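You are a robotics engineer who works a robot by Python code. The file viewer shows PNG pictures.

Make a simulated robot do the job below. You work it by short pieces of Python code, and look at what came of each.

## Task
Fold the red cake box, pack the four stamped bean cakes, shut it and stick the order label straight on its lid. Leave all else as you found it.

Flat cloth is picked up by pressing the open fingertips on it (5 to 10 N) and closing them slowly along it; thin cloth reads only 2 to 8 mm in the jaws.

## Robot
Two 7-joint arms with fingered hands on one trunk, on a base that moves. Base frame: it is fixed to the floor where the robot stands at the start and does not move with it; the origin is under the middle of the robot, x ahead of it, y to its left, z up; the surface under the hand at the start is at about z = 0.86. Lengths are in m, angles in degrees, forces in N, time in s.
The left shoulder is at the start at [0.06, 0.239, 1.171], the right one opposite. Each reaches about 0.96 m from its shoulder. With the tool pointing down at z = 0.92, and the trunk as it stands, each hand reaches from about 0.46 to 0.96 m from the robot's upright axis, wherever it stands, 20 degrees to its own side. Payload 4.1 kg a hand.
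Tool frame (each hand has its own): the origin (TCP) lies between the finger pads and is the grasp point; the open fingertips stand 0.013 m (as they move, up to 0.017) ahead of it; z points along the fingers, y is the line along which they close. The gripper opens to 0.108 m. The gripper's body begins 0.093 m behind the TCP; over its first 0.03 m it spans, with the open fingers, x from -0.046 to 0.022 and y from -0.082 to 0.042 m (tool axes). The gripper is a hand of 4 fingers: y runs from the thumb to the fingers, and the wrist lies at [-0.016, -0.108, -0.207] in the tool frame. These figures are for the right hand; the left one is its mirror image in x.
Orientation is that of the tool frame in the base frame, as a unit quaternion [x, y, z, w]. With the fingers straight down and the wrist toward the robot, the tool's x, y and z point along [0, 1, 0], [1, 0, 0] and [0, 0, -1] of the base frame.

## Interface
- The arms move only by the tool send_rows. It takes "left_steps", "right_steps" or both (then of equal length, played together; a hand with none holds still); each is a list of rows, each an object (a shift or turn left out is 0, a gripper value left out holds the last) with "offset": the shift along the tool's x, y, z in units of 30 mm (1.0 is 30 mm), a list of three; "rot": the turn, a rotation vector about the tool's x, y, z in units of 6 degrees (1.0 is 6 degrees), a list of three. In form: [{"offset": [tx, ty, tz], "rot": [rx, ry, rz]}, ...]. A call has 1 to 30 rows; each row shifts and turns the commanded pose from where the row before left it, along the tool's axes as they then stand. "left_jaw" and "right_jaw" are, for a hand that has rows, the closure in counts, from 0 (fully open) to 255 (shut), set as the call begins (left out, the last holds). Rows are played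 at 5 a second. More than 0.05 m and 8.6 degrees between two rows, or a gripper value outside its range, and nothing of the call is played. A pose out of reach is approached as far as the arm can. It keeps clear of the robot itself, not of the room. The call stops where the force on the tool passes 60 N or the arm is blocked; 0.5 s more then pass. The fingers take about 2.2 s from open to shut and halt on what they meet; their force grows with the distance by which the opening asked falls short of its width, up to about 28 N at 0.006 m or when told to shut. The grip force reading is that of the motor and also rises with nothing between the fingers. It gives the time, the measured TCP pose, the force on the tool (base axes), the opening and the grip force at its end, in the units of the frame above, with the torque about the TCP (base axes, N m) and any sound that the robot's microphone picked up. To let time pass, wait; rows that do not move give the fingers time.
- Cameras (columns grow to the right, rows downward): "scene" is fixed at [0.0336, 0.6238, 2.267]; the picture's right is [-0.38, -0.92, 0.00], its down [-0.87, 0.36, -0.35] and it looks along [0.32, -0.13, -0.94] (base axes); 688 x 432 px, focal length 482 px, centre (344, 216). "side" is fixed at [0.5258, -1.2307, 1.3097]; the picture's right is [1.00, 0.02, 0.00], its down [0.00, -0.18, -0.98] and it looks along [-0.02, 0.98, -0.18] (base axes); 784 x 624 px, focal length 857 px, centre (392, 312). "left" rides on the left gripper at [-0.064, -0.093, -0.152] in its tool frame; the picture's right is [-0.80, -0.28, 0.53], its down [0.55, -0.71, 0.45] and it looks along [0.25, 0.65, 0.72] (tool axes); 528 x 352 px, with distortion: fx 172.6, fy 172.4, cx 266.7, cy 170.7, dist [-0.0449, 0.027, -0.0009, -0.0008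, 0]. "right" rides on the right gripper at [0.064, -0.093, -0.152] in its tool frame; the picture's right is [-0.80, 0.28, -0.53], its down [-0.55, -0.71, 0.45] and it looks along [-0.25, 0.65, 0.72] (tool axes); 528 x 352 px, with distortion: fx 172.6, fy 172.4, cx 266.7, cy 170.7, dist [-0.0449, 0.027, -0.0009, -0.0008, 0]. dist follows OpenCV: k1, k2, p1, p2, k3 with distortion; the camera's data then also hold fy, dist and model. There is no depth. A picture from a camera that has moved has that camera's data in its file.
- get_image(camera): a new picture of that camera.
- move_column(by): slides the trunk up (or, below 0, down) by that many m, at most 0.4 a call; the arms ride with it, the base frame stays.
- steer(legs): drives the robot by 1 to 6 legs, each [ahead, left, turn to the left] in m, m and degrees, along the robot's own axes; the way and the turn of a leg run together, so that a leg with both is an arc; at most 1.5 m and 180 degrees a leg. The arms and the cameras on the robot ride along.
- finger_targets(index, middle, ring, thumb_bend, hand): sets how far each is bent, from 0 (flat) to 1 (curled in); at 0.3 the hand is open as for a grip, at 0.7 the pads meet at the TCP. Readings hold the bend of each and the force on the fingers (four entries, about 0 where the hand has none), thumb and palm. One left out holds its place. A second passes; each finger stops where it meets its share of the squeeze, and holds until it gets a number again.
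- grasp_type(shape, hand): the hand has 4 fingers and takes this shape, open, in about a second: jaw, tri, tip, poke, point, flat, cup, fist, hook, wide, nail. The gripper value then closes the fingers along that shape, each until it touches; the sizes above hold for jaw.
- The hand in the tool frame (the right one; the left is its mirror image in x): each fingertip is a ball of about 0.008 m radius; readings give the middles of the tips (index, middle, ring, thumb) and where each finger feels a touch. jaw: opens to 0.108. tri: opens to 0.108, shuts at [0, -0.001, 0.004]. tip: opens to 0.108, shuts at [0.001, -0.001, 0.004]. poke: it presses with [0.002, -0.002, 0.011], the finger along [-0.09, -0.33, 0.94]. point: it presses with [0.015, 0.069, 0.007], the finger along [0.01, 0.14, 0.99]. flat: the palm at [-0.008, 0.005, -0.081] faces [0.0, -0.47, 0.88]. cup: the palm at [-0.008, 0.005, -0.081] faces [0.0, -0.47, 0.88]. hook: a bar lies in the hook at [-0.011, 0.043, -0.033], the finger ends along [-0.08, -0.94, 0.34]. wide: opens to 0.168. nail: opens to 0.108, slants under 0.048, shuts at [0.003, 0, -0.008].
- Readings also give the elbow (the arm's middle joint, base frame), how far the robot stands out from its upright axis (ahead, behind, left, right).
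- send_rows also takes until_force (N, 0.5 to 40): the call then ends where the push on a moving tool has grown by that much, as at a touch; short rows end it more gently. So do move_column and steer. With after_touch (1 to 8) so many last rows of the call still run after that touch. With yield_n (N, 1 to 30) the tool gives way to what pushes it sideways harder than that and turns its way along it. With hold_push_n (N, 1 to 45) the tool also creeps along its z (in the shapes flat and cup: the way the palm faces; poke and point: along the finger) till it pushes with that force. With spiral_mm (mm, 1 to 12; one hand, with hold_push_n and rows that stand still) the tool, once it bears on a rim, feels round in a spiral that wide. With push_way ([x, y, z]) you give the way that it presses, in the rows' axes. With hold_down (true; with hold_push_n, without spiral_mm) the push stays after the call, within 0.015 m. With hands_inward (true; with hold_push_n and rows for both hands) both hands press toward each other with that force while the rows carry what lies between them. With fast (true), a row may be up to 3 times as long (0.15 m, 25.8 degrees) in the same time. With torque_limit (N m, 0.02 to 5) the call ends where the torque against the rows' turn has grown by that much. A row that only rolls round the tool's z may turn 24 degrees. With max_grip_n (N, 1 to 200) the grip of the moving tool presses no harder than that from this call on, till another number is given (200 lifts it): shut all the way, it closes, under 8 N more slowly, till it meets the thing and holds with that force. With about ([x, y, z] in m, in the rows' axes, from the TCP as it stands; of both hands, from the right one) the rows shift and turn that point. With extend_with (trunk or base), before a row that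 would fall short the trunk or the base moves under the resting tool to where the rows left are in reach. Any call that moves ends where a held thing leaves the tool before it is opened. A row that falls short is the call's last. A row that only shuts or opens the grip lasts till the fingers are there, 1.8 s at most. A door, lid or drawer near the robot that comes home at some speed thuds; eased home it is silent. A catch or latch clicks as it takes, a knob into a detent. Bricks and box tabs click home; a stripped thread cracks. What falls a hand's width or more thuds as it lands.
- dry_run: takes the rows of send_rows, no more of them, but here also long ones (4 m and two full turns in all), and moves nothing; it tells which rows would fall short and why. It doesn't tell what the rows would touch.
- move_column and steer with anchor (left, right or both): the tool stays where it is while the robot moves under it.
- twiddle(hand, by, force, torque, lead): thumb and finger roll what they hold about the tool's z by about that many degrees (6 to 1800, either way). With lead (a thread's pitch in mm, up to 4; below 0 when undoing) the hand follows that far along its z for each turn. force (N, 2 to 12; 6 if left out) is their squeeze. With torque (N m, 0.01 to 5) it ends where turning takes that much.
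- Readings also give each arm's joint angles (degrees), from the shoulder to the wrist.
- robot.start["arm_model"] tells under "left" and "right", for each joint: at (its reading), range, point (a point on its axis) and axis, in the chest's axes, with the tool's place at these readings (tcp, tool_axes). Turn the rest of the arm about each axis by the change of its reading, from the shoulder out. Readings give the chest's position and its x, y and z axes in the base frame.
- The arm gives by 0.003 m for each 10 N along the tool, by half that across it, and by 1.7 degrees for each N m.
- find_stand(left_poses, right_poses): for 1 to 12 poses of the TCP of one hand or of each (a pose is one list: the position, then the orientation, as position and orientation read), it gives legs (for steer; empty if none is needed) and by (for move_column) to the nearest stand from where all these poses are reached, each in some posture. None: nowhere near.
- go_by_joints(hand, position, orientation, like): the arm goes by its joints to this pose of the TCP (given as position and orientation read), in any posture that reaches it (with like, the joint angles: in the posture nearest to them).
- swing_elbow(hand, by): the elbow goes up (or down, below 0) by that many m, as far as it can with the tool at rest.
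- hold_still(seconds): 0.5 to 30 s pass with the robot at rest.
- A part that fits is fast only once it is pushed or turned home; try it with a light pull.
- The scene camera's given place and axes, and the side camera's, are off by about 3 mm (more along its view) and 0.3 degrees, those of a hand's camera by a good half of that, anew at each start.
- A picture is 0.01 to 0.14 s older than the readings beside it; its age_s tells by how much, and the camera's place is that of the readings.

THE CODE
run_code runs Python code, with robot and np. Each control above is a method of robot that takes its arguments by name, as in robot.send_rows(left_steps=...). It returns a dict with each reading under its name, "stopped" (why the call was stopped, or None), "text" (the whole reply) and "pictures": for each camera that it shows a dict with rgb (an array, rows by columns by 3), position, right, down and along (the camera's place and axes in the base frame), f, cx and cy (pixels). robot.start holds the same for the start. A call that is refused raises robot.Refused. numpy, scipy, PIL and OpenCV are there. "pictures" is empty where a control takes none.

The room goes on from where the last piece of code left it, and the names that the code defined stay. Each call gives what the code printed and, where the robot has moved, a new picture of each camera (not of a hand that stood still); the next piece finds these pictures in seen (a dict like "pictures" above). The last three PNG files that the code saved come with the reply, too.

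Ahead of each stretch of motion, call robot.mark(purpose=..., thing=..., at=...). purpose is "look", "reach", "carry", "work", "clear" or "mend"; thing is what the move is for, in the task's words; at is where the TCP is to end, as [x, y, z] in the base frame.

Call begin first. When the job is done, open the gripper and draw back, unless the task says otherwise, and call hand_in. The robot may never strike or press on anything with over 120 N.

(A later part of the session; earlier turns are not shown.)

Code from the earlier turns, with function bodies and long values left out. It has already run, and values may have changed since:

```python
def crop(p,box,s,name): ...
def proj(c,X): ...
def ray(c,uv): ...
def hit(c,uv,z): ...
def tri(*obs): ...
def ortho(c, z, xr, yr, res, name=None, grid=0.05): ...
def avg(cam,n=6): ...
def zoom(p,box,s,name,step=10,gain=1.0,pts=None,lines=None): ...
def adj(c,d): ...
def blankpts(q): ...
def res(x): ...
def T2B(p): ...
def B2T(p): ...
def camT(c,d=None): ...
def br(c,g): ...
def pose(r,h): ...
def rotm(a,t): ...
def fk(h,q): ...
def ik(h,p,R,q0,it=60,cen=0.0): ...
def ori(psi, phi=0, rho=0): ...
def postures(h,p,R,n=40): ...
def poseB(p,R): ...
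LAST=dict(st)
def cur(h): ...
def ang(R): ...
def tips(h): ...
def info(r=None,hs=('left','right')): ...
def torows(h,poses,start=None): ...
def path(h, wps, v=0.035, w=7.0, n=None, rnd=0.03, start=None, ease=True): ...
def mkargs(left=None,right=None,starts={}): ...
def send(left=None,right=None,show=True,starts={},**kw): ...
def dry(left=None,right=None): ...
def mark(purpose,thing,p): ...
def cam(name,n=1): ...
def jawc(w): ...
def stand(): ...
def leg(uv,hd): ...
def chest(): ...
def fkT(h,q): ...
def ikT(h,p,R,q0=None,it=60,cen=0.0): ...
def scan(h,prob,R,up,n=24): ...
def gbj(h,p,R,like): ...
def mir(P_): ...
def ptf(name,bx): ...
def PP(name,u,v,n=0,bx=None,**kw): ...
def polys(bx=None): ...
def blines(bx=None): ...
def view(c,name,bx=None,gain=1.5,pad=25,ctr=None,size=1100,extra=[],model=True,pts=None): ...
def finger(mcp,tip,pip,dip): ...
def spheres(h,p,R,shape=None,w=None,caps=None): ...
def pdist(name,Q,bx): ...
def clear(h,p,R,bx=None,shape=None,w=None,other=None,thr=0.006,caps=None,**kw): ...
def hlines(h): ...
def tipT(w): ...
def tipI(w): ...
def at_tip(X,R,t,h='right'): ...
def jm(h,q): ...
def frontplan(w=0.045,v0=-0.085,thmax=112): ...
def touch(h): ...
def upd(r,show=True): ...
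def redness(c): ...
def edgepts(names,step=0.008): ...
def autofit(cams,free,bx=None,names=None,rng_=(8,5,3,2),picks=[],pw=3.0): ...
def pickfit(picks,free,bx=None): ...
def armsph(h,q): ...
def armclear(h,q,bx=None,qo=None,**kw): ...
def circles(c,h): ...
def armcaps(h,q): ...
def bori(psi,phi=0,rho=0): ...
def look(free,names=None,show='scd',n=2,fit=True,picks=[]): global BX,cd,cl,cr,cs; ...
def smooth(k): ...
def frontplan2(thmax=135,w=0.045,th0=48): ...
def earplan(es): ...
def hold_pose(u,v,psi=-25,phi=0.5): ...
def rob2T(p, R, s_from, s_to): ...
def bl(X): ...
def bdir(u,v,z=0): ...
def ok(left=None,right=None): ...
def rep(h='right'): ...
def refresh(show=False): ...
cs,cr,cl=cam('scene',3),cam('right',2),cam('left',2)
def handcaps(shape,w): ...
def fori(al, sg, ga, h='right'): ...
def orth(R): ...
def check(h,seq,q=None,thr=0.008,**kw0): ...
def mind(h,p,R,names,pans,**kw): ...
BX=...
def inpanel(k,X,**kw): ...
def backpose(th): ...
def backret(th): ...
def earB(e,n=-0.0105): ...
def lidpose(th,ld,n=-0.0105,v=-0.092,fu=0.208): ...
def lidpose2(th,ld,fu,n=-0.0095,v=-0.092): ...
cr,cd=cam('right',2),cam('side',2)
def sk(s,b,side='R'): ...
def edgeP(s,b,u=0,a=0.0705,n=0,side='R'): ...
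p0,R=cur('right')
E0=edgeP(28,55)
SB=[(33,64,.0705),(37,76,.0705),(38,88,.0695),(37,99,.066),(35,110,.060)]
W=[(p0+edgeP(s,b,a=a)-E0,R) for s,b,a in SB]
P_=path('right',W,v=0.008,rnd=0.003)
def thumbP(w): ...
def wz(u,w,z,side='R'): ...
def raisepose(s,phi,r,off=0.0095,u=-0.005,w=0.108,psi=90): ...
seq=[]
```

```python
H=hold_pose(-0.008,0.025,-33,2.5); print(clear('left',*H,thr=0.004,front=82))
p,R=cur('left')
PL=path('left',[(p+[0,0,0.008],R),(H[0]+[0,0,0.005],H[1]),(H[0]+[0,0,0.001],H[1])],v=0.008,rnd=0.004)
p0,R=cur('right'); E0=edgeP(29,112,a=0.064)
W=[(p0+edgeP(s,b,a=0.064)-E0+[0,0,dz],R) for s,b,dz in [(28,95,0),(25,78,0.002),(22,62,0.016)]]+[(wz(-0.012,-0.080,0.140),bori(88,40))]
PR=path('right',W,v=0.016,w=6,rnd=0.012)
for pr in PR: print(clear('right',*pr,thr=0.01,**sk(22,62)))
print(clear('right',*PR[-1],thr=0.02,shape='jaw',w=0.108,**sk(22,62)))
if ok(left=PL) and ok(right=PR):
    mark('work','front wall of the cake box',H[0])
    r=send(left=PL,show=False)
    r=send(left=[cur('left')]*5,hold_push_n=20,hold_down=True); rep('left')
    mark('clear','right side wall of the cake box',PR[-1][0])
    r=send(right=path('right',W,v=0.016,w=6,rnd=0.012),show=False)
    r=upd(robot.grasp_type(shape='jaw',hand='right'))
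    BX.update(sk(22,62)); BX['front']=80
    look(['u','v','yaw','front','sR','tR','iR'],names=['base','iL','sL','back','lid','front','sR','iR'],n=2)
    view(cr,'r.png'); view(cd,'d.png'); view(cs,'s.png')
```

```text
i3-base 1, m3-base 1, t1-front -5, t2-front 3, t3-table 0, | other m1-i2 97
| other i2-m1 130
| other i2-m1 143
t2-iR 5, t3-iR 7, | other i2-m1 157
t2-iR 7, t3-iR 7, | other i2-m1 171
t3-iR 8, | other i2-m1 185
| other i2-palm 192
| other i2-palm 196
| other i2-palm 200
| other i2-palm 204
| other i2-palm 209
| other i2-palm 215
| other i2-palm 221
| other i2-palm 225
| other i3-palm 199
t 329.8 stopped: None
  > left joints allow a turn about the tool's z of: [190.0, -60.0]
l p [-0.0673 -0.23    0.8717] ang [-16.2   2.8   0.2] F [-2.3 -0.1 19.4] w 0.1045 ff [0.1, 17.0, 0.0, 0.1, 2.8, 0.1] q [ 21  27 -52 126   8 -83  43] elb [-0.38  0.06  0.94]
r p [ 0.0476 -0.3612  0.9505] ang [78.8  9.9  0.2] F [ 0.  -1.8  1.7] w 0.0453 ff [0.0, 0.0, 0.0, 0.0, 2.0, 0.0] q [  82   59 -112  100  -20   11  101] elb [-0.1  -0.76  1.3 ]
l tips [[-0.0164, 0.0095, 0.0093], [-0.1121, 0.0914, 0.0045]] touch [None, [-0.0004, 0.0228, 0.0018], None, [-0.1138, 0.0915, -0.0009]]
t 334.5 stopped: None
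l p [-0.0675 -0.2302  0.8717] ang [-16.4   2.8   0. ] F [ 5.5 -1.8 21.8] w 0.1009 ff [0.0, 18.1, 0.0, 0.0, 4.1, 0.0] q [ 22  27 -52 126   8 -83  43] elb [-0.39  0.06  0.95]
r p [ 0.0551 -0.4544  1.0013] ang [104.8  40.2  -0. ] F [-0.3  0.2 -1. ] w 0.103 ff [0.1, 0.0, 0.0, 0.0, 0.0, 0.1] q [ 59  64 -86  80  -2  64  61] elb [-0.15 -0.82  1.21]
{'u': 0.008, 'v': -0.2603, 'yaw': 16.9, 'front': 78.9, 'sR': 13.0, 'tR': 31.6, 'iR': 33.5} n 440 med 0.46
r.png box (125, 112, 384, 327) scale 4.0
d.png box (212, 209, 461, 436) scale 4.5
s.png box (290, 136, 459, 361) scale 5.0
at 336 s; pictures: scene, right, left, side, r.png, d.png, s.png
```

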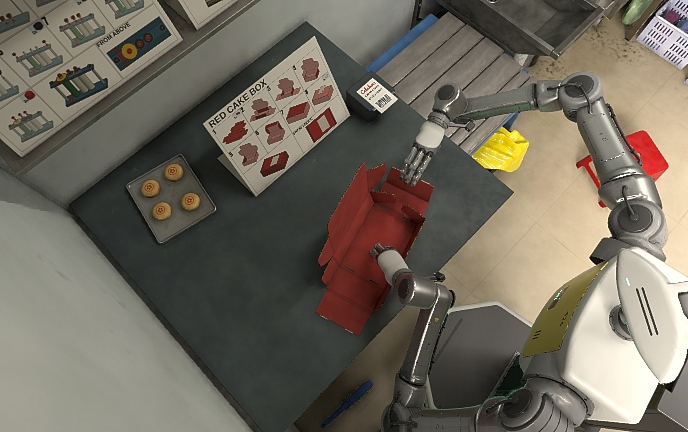

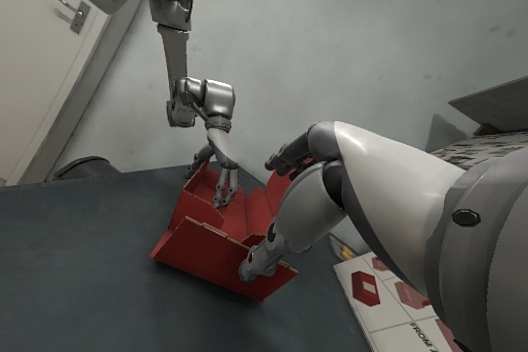

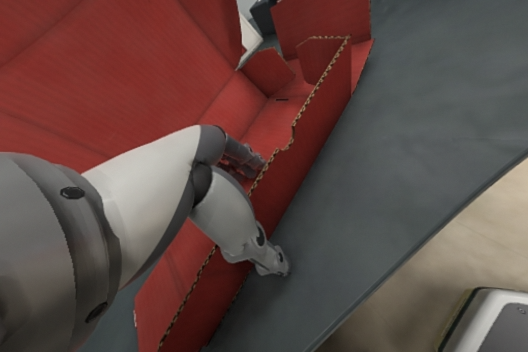

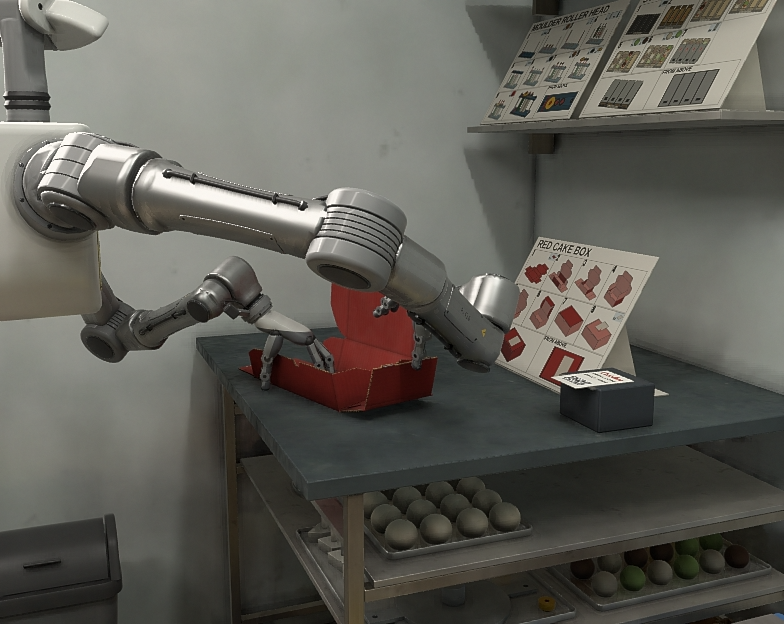

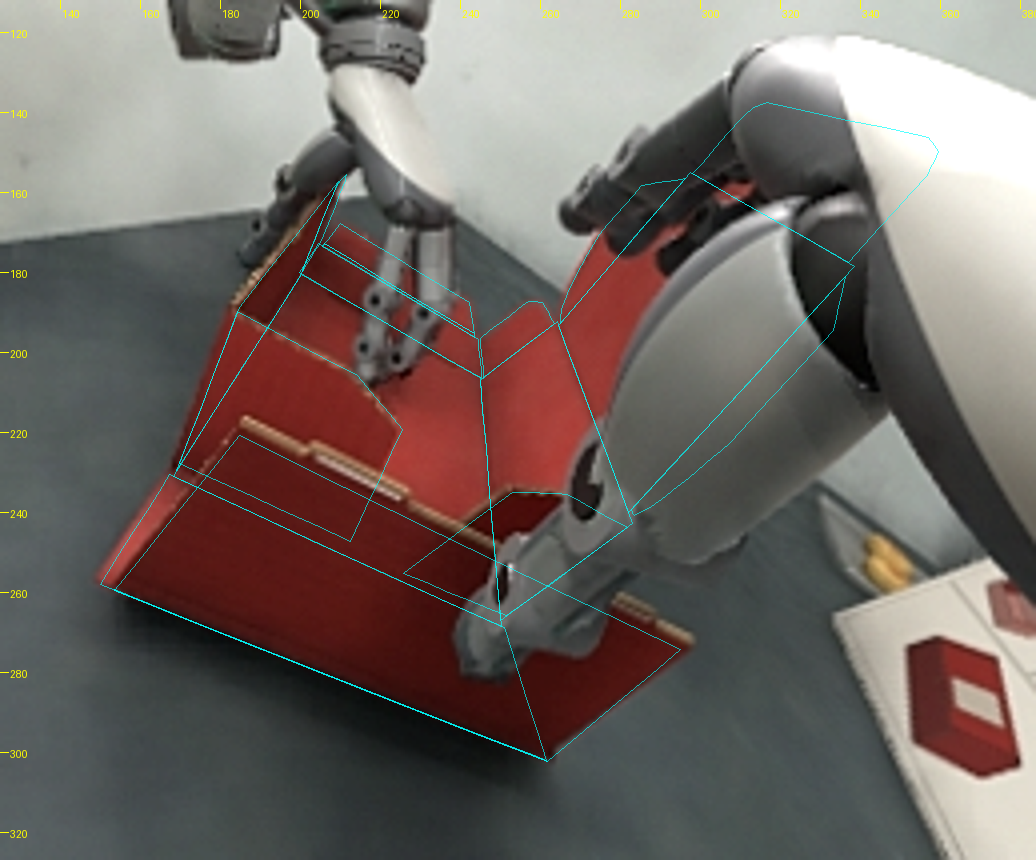

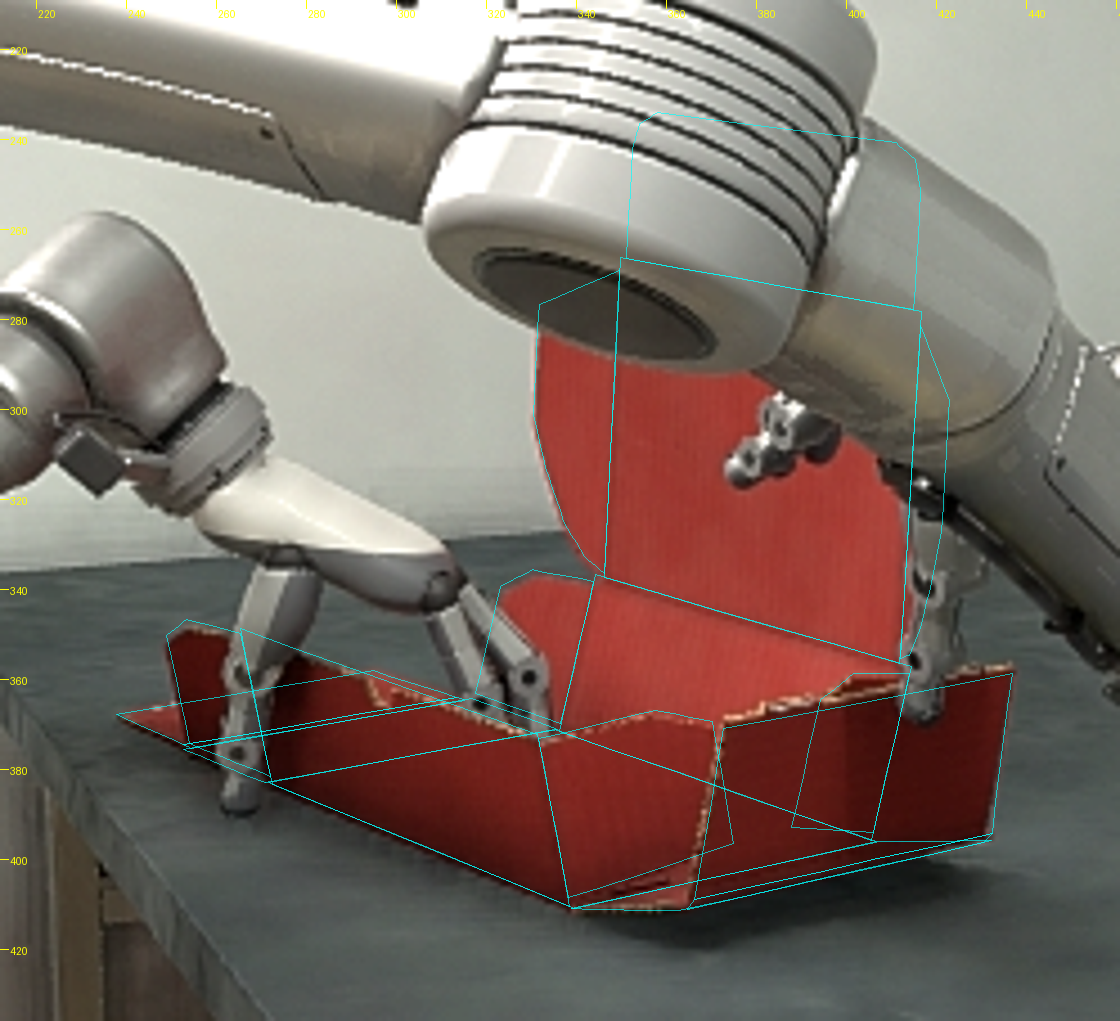

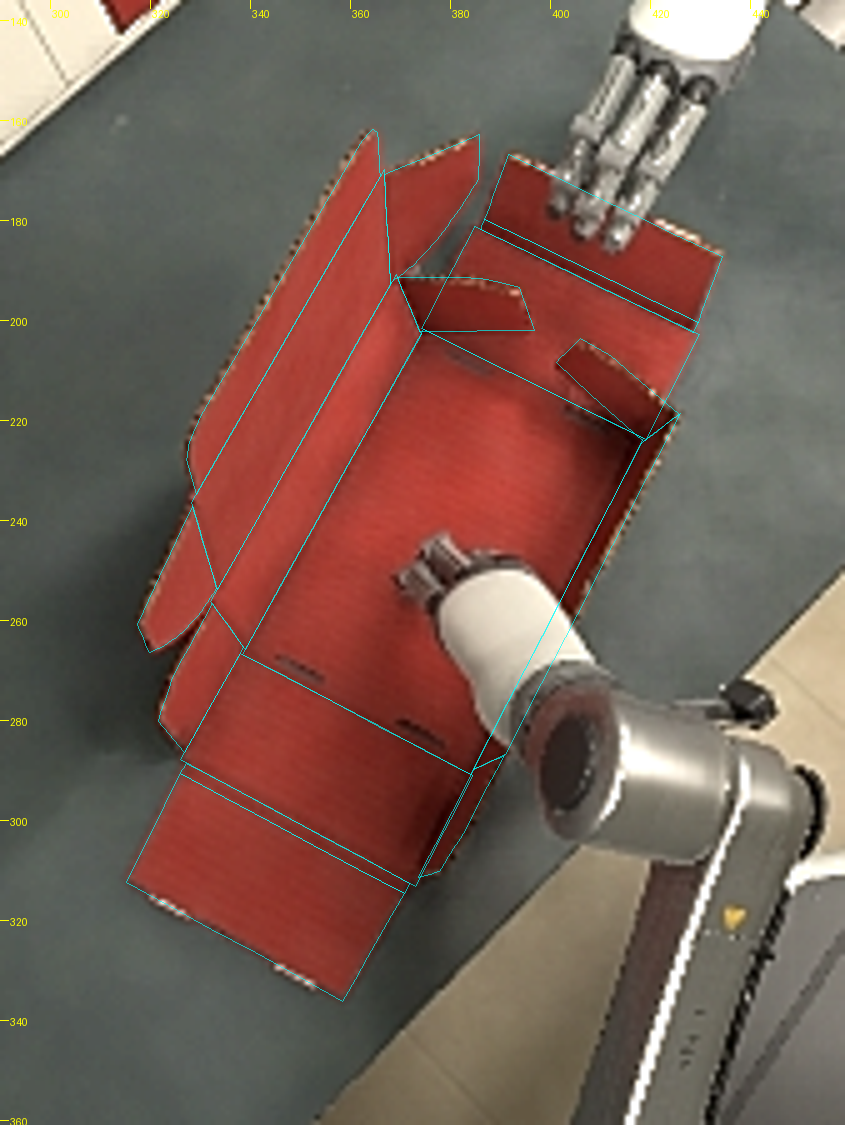

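```python
BX.update(sk(13,65))
seq=[]
for s,phi,r,off in [(13,43,0.0795,0.0087),(25,44,0.0750,0.0105),(38,46,0.0705,0.0110),(52,47,0.066,0.0103),(66,49,0.062,0.0097),(80,51,0.059,0.0095),(91,52,0.058,0.0095)]:
    seq.append(((s,phi),raisepose(s,phi,r,off),dict(sk(s,63),eFR=max(77,s),eBR=max(68,s))))
    print(bl(seq[-1][1][0]+seq[-1][1][1]@thumbP(0.108)).round(4))
pre=at_tip(wz(-0.005,-0.097,0.0105),bori(90,43),thumbP(0.108))
q=check('right',[('pre',pre,{})]+seq,shape='jaw',w=0.108,thr=0.010)
up=at_tip(wz(-0.005,-0.118,0.045),bori(90,43),thumbP(0.108))
P1=path('right',[up,pre],v=0.016,rnd=0.015)
for pr in P1: print(clear('right',*pr,thr=0.012,shape='jaw',w=0.108))
P2=path('right',[s[1] for s in seq],v=0.008,w=3,rnd=0.004,start=pre); print(len(P1),len(P2),ok(right=P1+P2))
```

```text
[-0.005  -0.1984  0.0094]
[-0.005  -0.1914  0.0222]
[-0.005  -0.1813  0.0347]
[-0.005  -0.1678  0.0457]
[-0.005  -0.1531  0.0527]
[-0.005  -0.1386  0.0565]
[-0.005  -0.1275  0.0582]
pre t3-table 4, | other i3-i1 130 || j6:47  [ 53  53 -88  69  -1  68  53] arm: table 32 box 140(iR) other 356 wall 871
(13, 43) t2-sR 8, t3-sR 1, t2-tR 1, t3-tR -2, t1-iR -0, t2-iR -4, t3-iR -2, t3-table 3, | other i3-i1 112 || j6:49  [ 53  53 -88  70  -1  66  53] arm: table 31 box 120(iR) other 343 wall 871
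(25, 44) t2-sR 6, t3-sR -0, t2-tR -1, t3-tR -2, t1-iR 9, t2-iR -2, t3-iR -2, | other i3-palm 110 || j6:50  [ 54  53 -87  72   0  65  54] arm: table 40 box 134(iR) other 339 wall 870
(38, 46) t2-sR 4, t3-sR -1, t2-tR -1, t3-tR -1, t2-iR -1, t3-iR -1, | other i3-palm 104 || j6:50  [ 54  54 -86  74   1  65  54] arm: table 45 box 148(iR) other 332 wall 870
(52, 47) t2-sR 2, t3-sR -0, t2-tR -0, t3-tR -0, t2-iR -0, t3-iR 1, | other i3-palm 96 || j6:52  [ 54  54 -85  76   1  63  55] arm: table 53 box 149(iR) other 320 wall 870
(66, 49) t2-sR 2, t3-sR 1, t2-tR 2, t3-tR 1, t2-iR 3, t3-iR 5, | other i3-palm 89 || j6:53  [ 54  53 -84  77   2  62  55] arm: table 53 box 140(wR) other 307 wall 871
(80, 51) t3-eFR 5, t2-sR 5, t3-sR 1, t2-tR 5, t3-tR 5, t2-iR 8, t3-iR 10, | other i3-palm 82 || j6:53  [ 53  52 -83  78   3  62  55] arm: table 50 box 130(wR) other 294 wall 871
(91, 52) t3-eFR 7, t2-sR 9, t3-sR 1, t2-tR 9, t3-tR 7, | other i3-palm 75 || j6:54  [ 53  51 -83  79   4  61  54] arm: table 49 box 121(wR) other 284 wall 868
| other i3-palm 169
| other i3-palm 163
| other i3-palm 158
| other i3-palm 153
| other i3-palm 144
t3-table 10, | other i3-i1 135
t3-table 4, | other i3-i1 130
7 15 True
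at 338 s; pictures: scene, side
```

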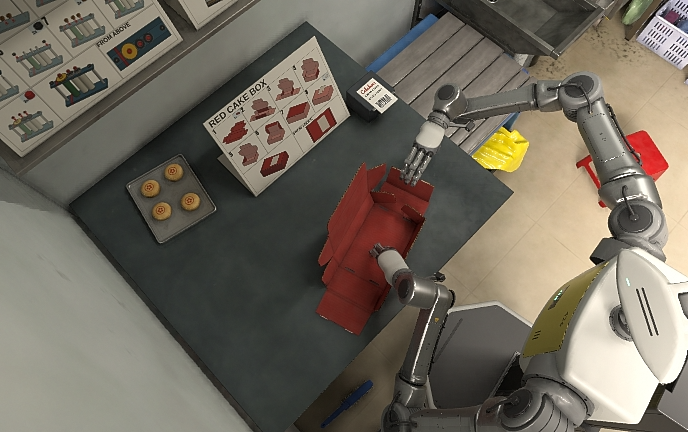

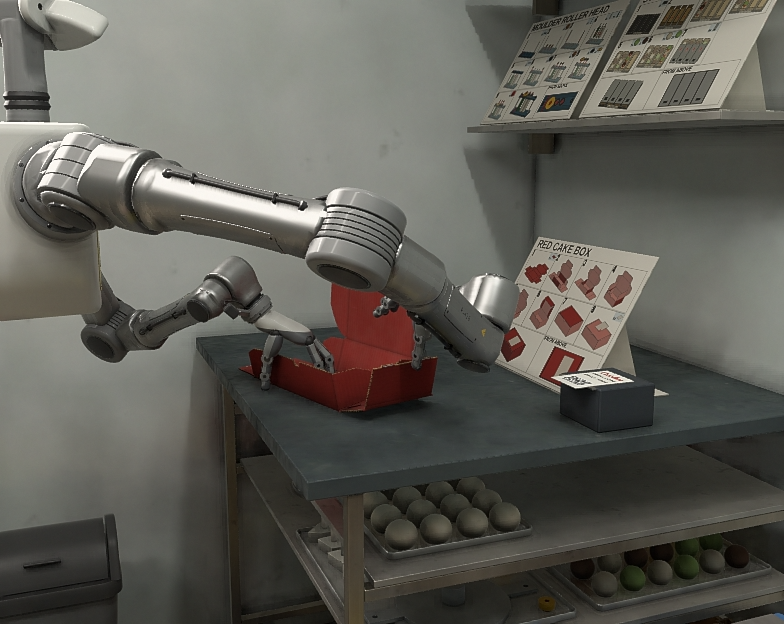

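```python
mark('reach','right side wall of the cake box',pre[0])
r=send(right=P1,show=False); print(r['stopped'],LAST['right_wrist_force'])
mark('work','right side wall of the cake box',seq[-1][1][0])
P2=path('right',[s[1] for s in seq[:5]],v=0.008,w=3,rnd=0.004)
r=send(right=P2,until_force=6); rep()
BX.update(sk(66,63))
look(['u','v','yaw','sR','tR','iR','back','front'],names=['base','iL','sL','back','lid','front','sR','iR','eBL','eFL'],n=2)
view(cr,'r.png'); view(cd,'d.png'); view(cl,'l.png')
```

```text
None [-0.2, 0.7, 0.4]
t 344.7 stopped: None
  > right joints allow a turn about the tool's z of: [260.0, -360.0]
l p [-0.068  -0.2298  0.8717] ang [-16.1   2.6   0. ] F [-2.2  0.7 19. ] w 0.101 ff [0.0, 17.0, 0.1, 0.1, 2.8, 0.0] q [ 22  27 -52 126   8 -84  43] elb [-0.38  0.05  0.95]
r p [ 0.027  -0.3713  0.9614] ang [106.9  48.7  -0.2] F [ 0.1 -1.8  0. ] w 0.102 ff [0.0, 0.1, 0.0, 0.1, 2.1, 0.0] q [ 53  53 -83  78   1  62  56] elb [-0.13 -0.79  1.15]
r tips [[-0.0219, -0.0704, 0.142], [-0.0064, -0.1502, 0.0536]] touch [None, None, None, [-0.007, -0.1423, 0.0567]]
{'u': 0.0094, 'v': -0.2634, 'yaw': 17.0, 'sR': 70.4, 'tR': 38.4, 'iR': 21.6, 'back': 66.2, 'front': 77.4} n 479 med 0.53
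r.png box (125, 126, 450, 343) scale 3.5
d.png box (213, 211, 459, 436) scale 4.5
l.png box (0, 0, 379, 352) scale 3.0
at 347 s; pictures: scene, right, side, r.png, d.png, l.png
```

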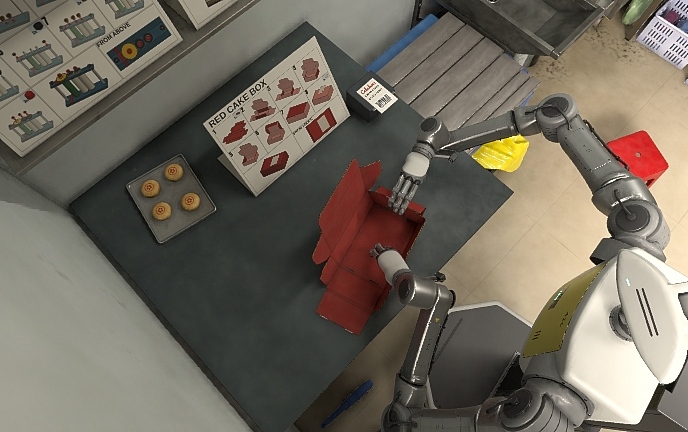

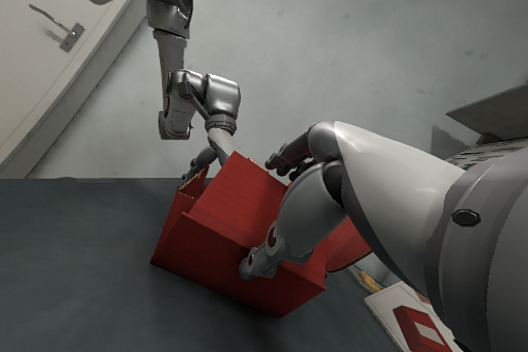

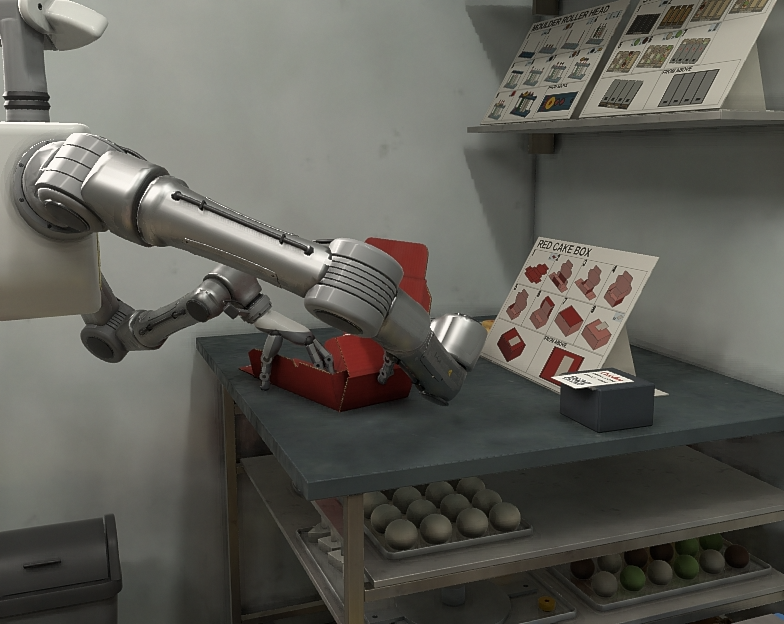

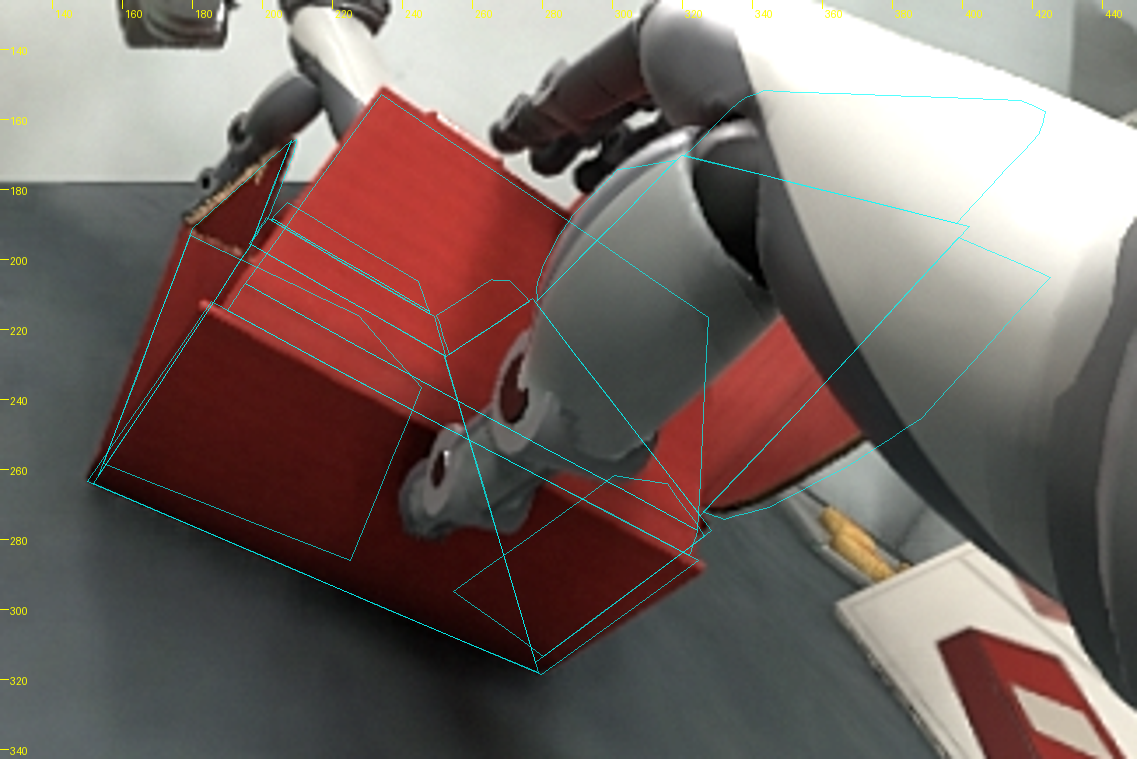

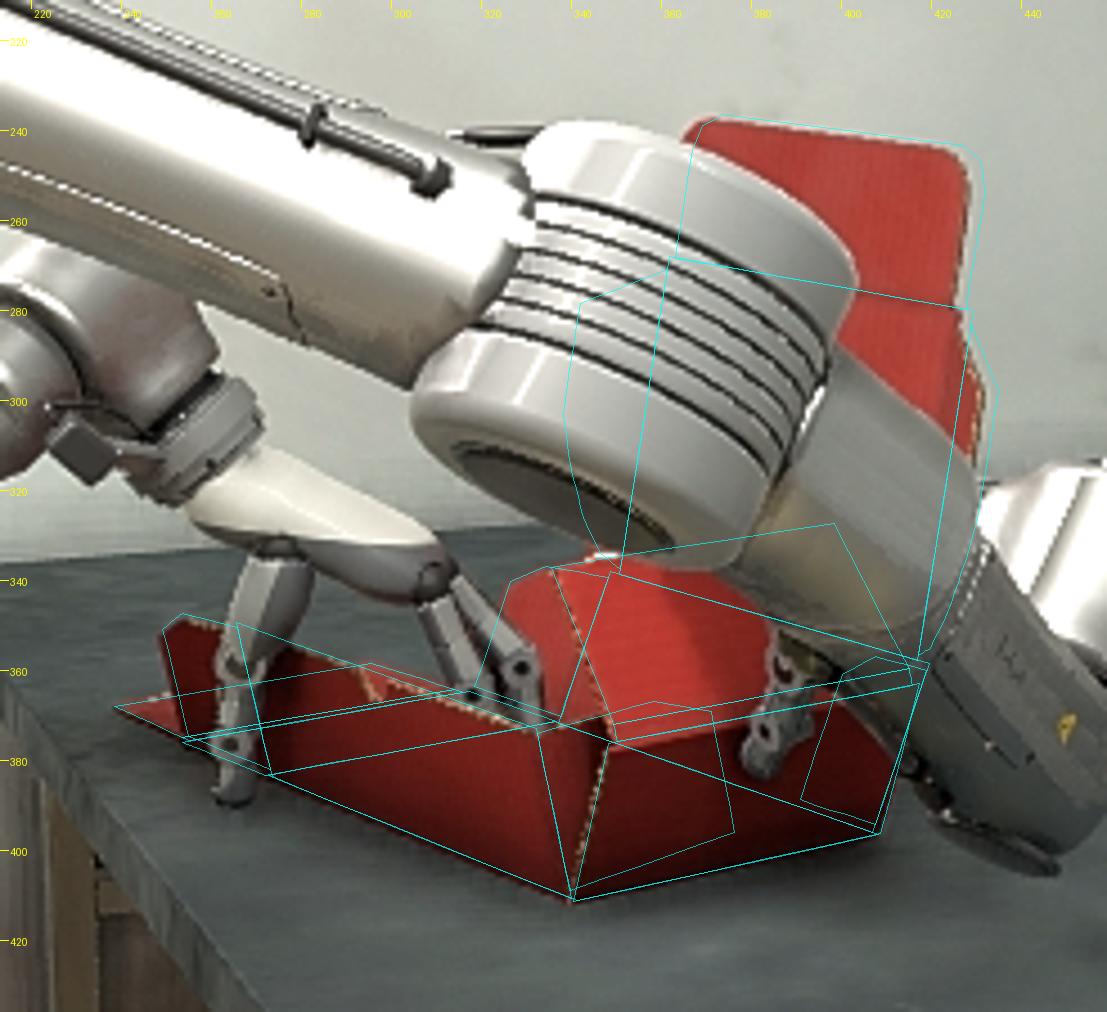

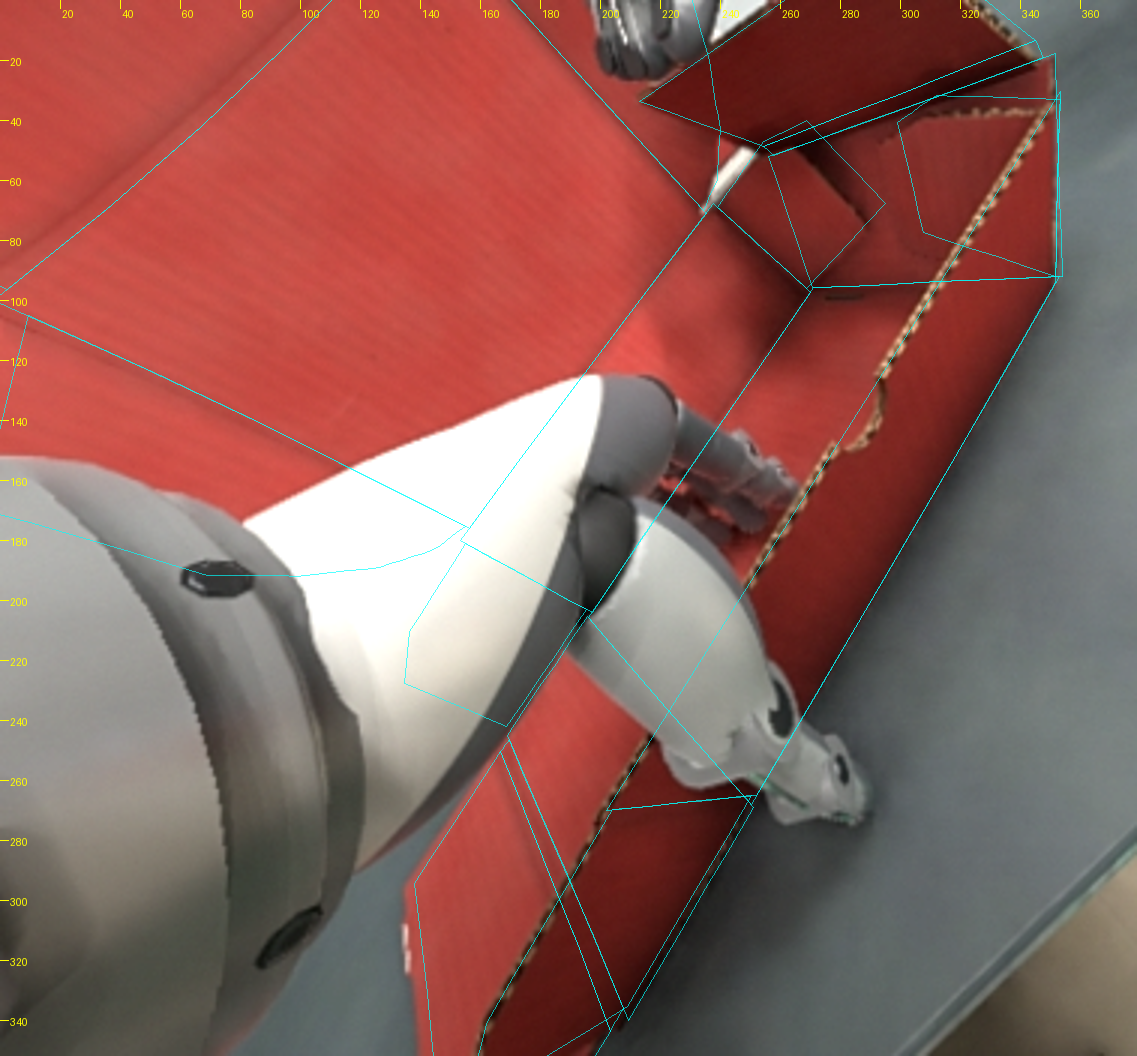

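```python
BX.update(u=0.0088,v=-0.2610,yaw=16.9,back=67)
def tp(w,z,phi,op,u=-0.005,psi=90): return at_tip(wz(u,w,z),bori(psi,phi),thumbP(op))
W=[tp(-0.0196,0.0565,51,0.102),tp(-0.0115,0.058,52,0.102)]
P2=path('right',W,v=0.007,w=3,rnd=0.004)
r=send(right=P2,until_force=6); rep()
# close to 0.056 while the thumb stays where it is
A0=cur('right'); A1=tp(-0.0100,0.058,52,0.056)
P3=path('right',[A1],n=5,ease=False)+[A1]*2
r=send(right=P3,right_jaw=jawc(0.056),max_grip_n=6); rep()
BX.update(sk(90,61),eFR=90,eBR=93)
look(['sR','tR','iR','back','front'],names=['base','iL','sL','back','lid','front','sR','iR','eBL','eFL'],n=2)
view(cr,'r.png'); view(cd,'d.png'); zoom(cl,(170,0,400,150),5,'l.png',gain=2.0)
```

```text
t 349.7 stopped: None
  > right joints allow a turn about the tool's z of: [260.0, -360.0]
l p [-0.0679 -0.2297  0.8716] ang [-16.1   2.4   0. ] F [-1.6  1.4 18.4] w 0.101 ff [0.0, 16.6, 0.0, 0.0, 2.8, 0.0] q [ 22  27 -52 126   8 -84  43] elb [-0.38  0.05  0.95]
r p [ 0.0267 -0.3575  0.968 ] ang [106.9  52.    0.2] F [-0.  -2.2 -0.7] w 0.102 ff [0.0, 0.1, 0.1, 0.1, 2.4, 0.0] q [ 52  51 -82  78   2  62  55] elb [-0.13 -0.77  1.14]
r tips [[-0.0192, -0.057, 0.1511], [-0.0042, -0.1322, 0.0593]] touch [None, None, None, [-0.004, -0.1257, 0.0582]]
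t 351.8 stopped: None
  > right joints allow a turn about the tool's z of: [260.0, -360.0]
l p [-0.0679 -0.2298  0.8717] ang [-16.1   2.7   0.1] F [-2.1  1.4 19.4] w 0.101 ff [0.1, 17.0, 0.0, 0.1, 2.5, 0.1] q [ 22  27 -52 126   8 -84  43] elb [-0.38  0.05  0.95]
r p [ 0.0333 -0.3689  0.9488] ang [106.9  51.7   0. ] F [ 0.5 -4.2  2.6] w 0.0815 ff [2.7, 1.2, 0.8, 0.0, 7.5, 0.1] q [ 51  50 -82  74   2  65  54] elb [-0.14 -0.77  1.13]
r tips [[-0.0164, -0.082, 0.1169], [-0.0009, -0.144, 0.0402]] touch [[-0.0169, -0.0863, 0.1151], [0.0019, -0.0873, 0.1161], [0.0195, -0.0878, 0.1172], [-0.0008, -0.1393, 0.042]]
{'sR': 111.2, 'tR': 169.1, 'iR': -159.1, 'back': 65.8, 'front': 76.2} n 411 med 0.69
r.png box (125, 121, 449, 336) scale 3.5
d.png box (213, 211, 459, 436) scale 4.5
at 354 s; pictures: scene, right, side, r.png, d.png, l.png
```

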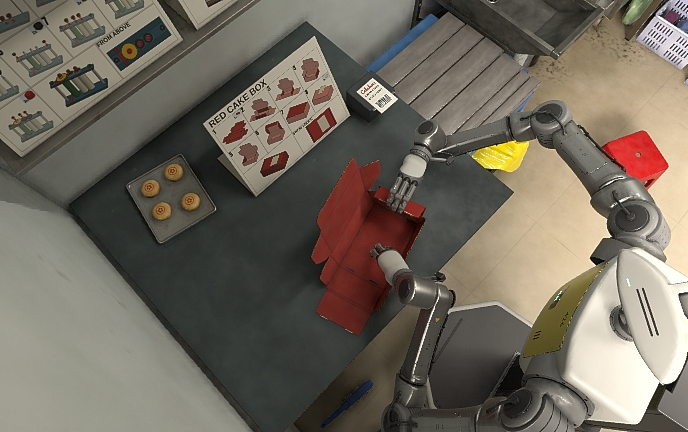

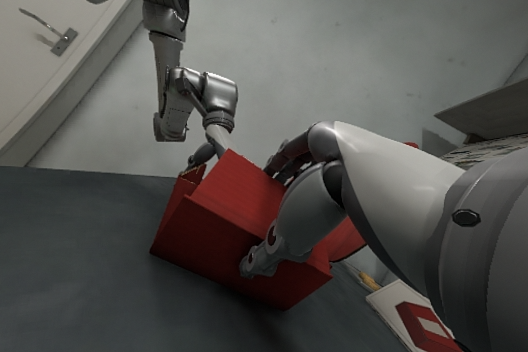

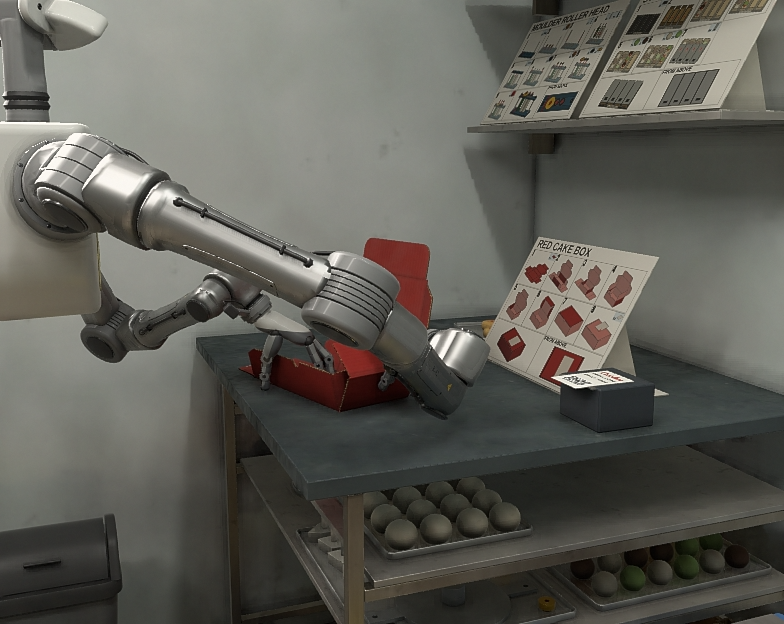

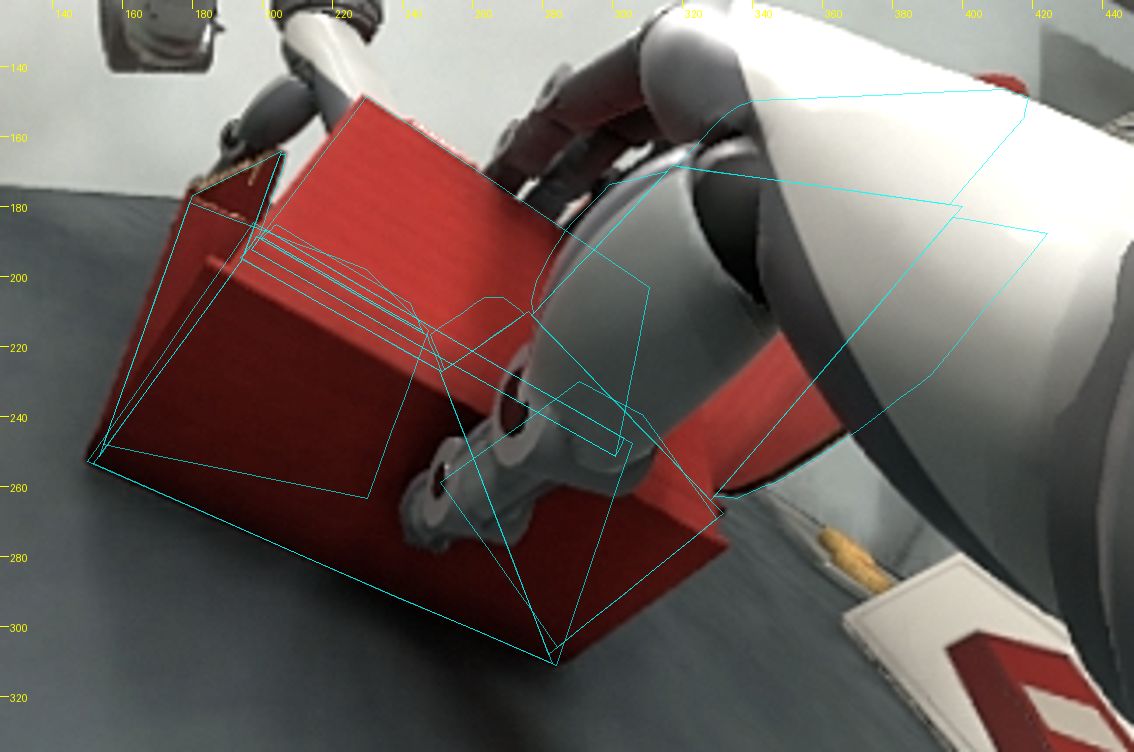

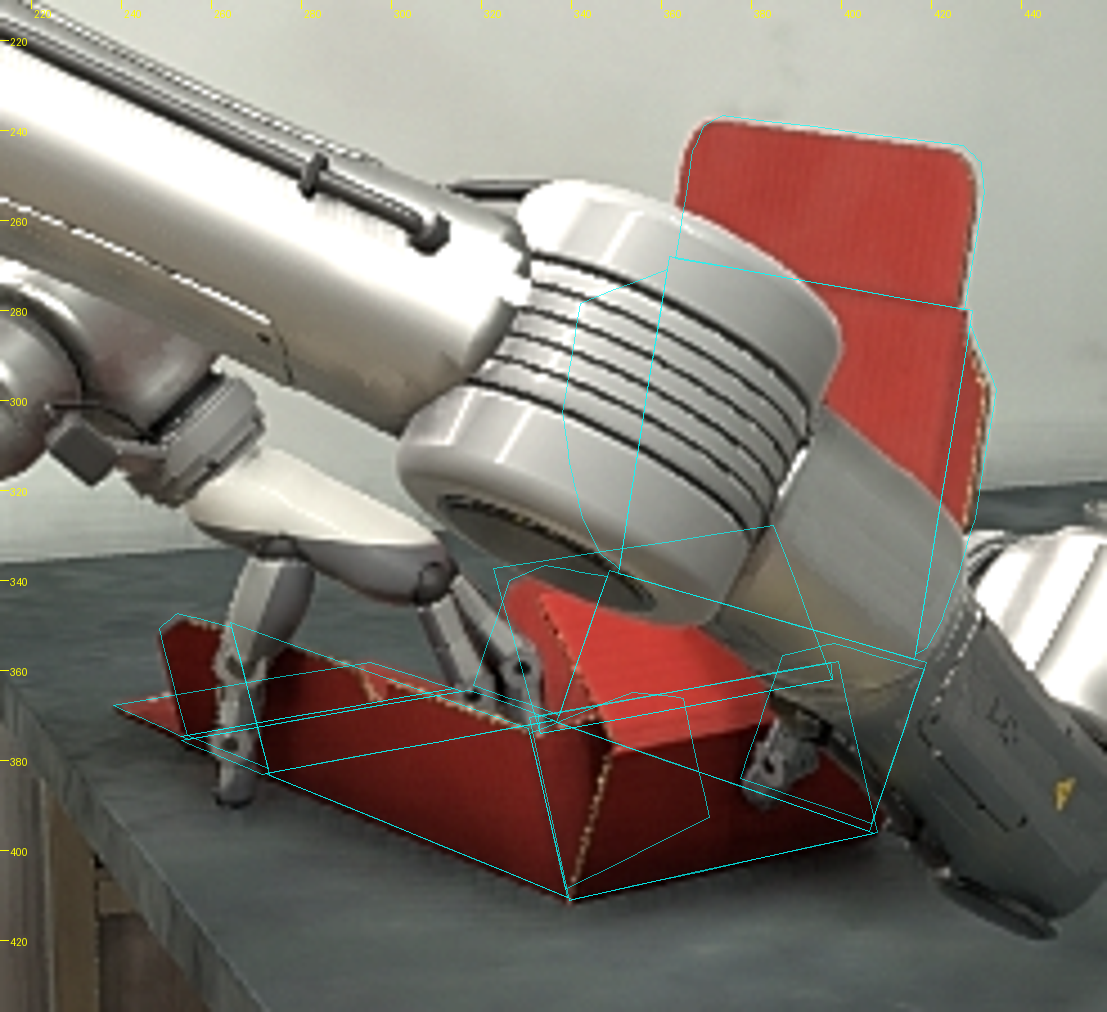

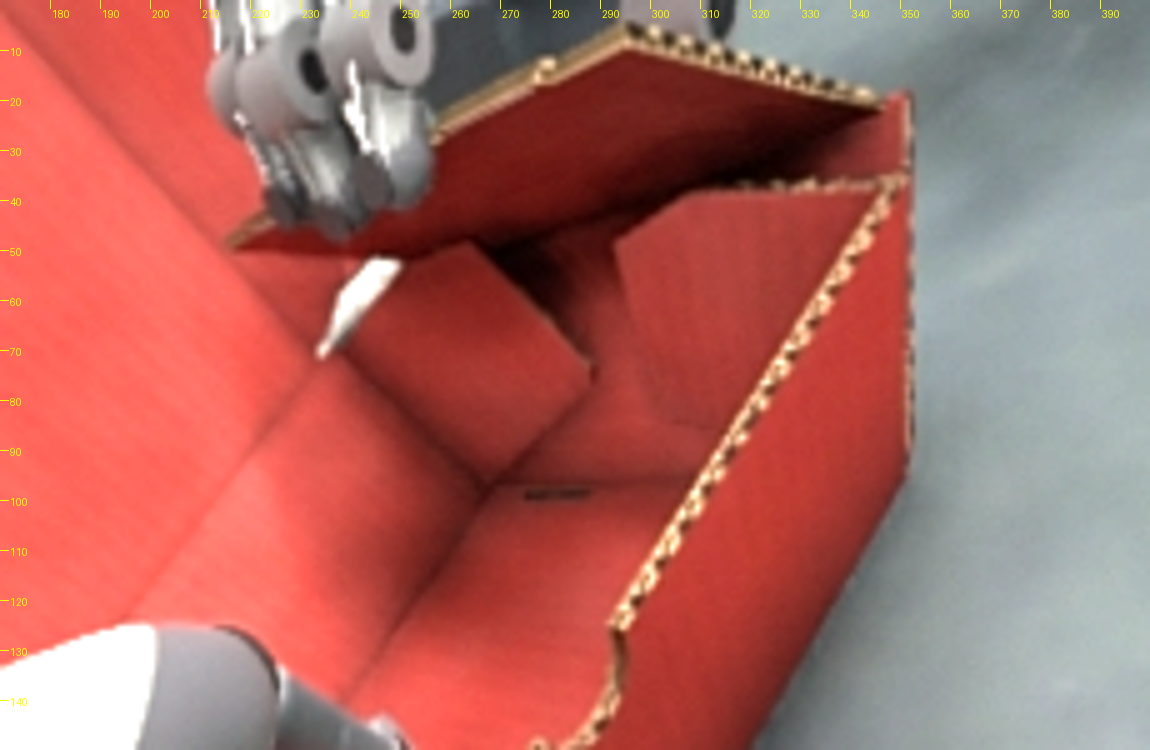

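```python
BX.update(sk(66,70)); BX['back']=66
W=[tp(-0.026,0.052,53,0.102),tp(-0.0095,0.058,52,0.102)]
P2=[cur('right')]+path('right',W,v=0.007,w=3,rnd=0.004)
mark('mend','right side wall of the cake box',W[-1][0])
r=send(right=P2,right_jaw=0,max_grip_n=20,until_force=7); rep()
if np.linalg.norm(cur('right')[0]-W[-1][0])<0.004:
    mark('work','right inner wall of the cake box',W[-1][0])
    r=upd(robot.finger_targets(hand='right',index=0.67,middle=0.67,ring=0.67)); rep(); print(LAST['right_fingertips'],LAST['right_bend'])
BX.update(sk(90,62),eFR=90,eBR=93)
look([],fit=False)
view(cr,'r.png'); view(cd,'d.png'); zoom(cl,(170,0,400,150),5,'l.png',gain=2.0,lines=blines())
```

```text
t 357.4 stopped: None
  > right joints allow a turn about the tool's z of: [260.0, -360.0]
l p [-0.0678 -0.2298  0.8717] ang [-16.1   2.7   0.1] F [-1.9  0.6 19.3] w 0.1009 ff [0.0, 17.0, 0.0, 0.0, 2.5, 0.0] q [ 22  27 -52 126   8 -84  43] elb [-0.38  0.05  0.95]
r p [ 0.025  -0.3527  0.9664] ang [107.   52.4   0.1] F [ 1.4 -3.6 -1.6] w 0.1074 ff [0.0, 0.0, 0.1, 0.1, 3.1, 0.0] q [ 52  51 -81  78   2  62  55] elb [-0.14 -0.77  1.13]
r tips [[-0.0204, -0.0521, 0.1506], [-0.0029, -0.1293, 0.0544]] touch [None, None, None, [-0.0036, -0.1219, 0.0546]]
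t 358.8 stopped: None
l p [-0.0678 -0.2298  0.8714] ang [-16.1   2.3   0. ] F [-1.5  1.3 18.2] w 0.1009 ff [0.0, 16.1, 0.0, 0.0, 2.8, 0.0] q [ 22  27 -52 126   8 -84  43] elb [-0.38  0.05  0.95]
r p [ 0.0251 -0.3522  0.9669] ang [107.2  52.5   0.1] F [ 0.3 -1.7  0.4] w 0.0646 ff [0.9, 0.0, 0.1, 0.1, 2.3, 0.0] q [ 52  51 -81  78   2  62  55] elb [-0.14 -0.77  1.13]
r tips [[-0.0197, -0.0756, 0.1148], [-0.0043, -0.1274, 0.0565]] touch [[-0.0201, -0.0712, 0.1093], None, None, [-0.0039, -0.1196, 0.0556]]
[[0.0087, 0.0175, 0.0073], [-0.0086, 0.0265, 0.0071], [-0.0285, 0.0217, 0.0025], [-0.0065, -0.0603, 0.0016]] [0.56, 0.55, 0.59, 0.31]
r.png box (105, 131, 462, 352) scale 3.0
d.png box (213, 211, 459, 436) scale 4.5
at 361 s; pictures: scene, right, side, r.png, d.png, l.png
```

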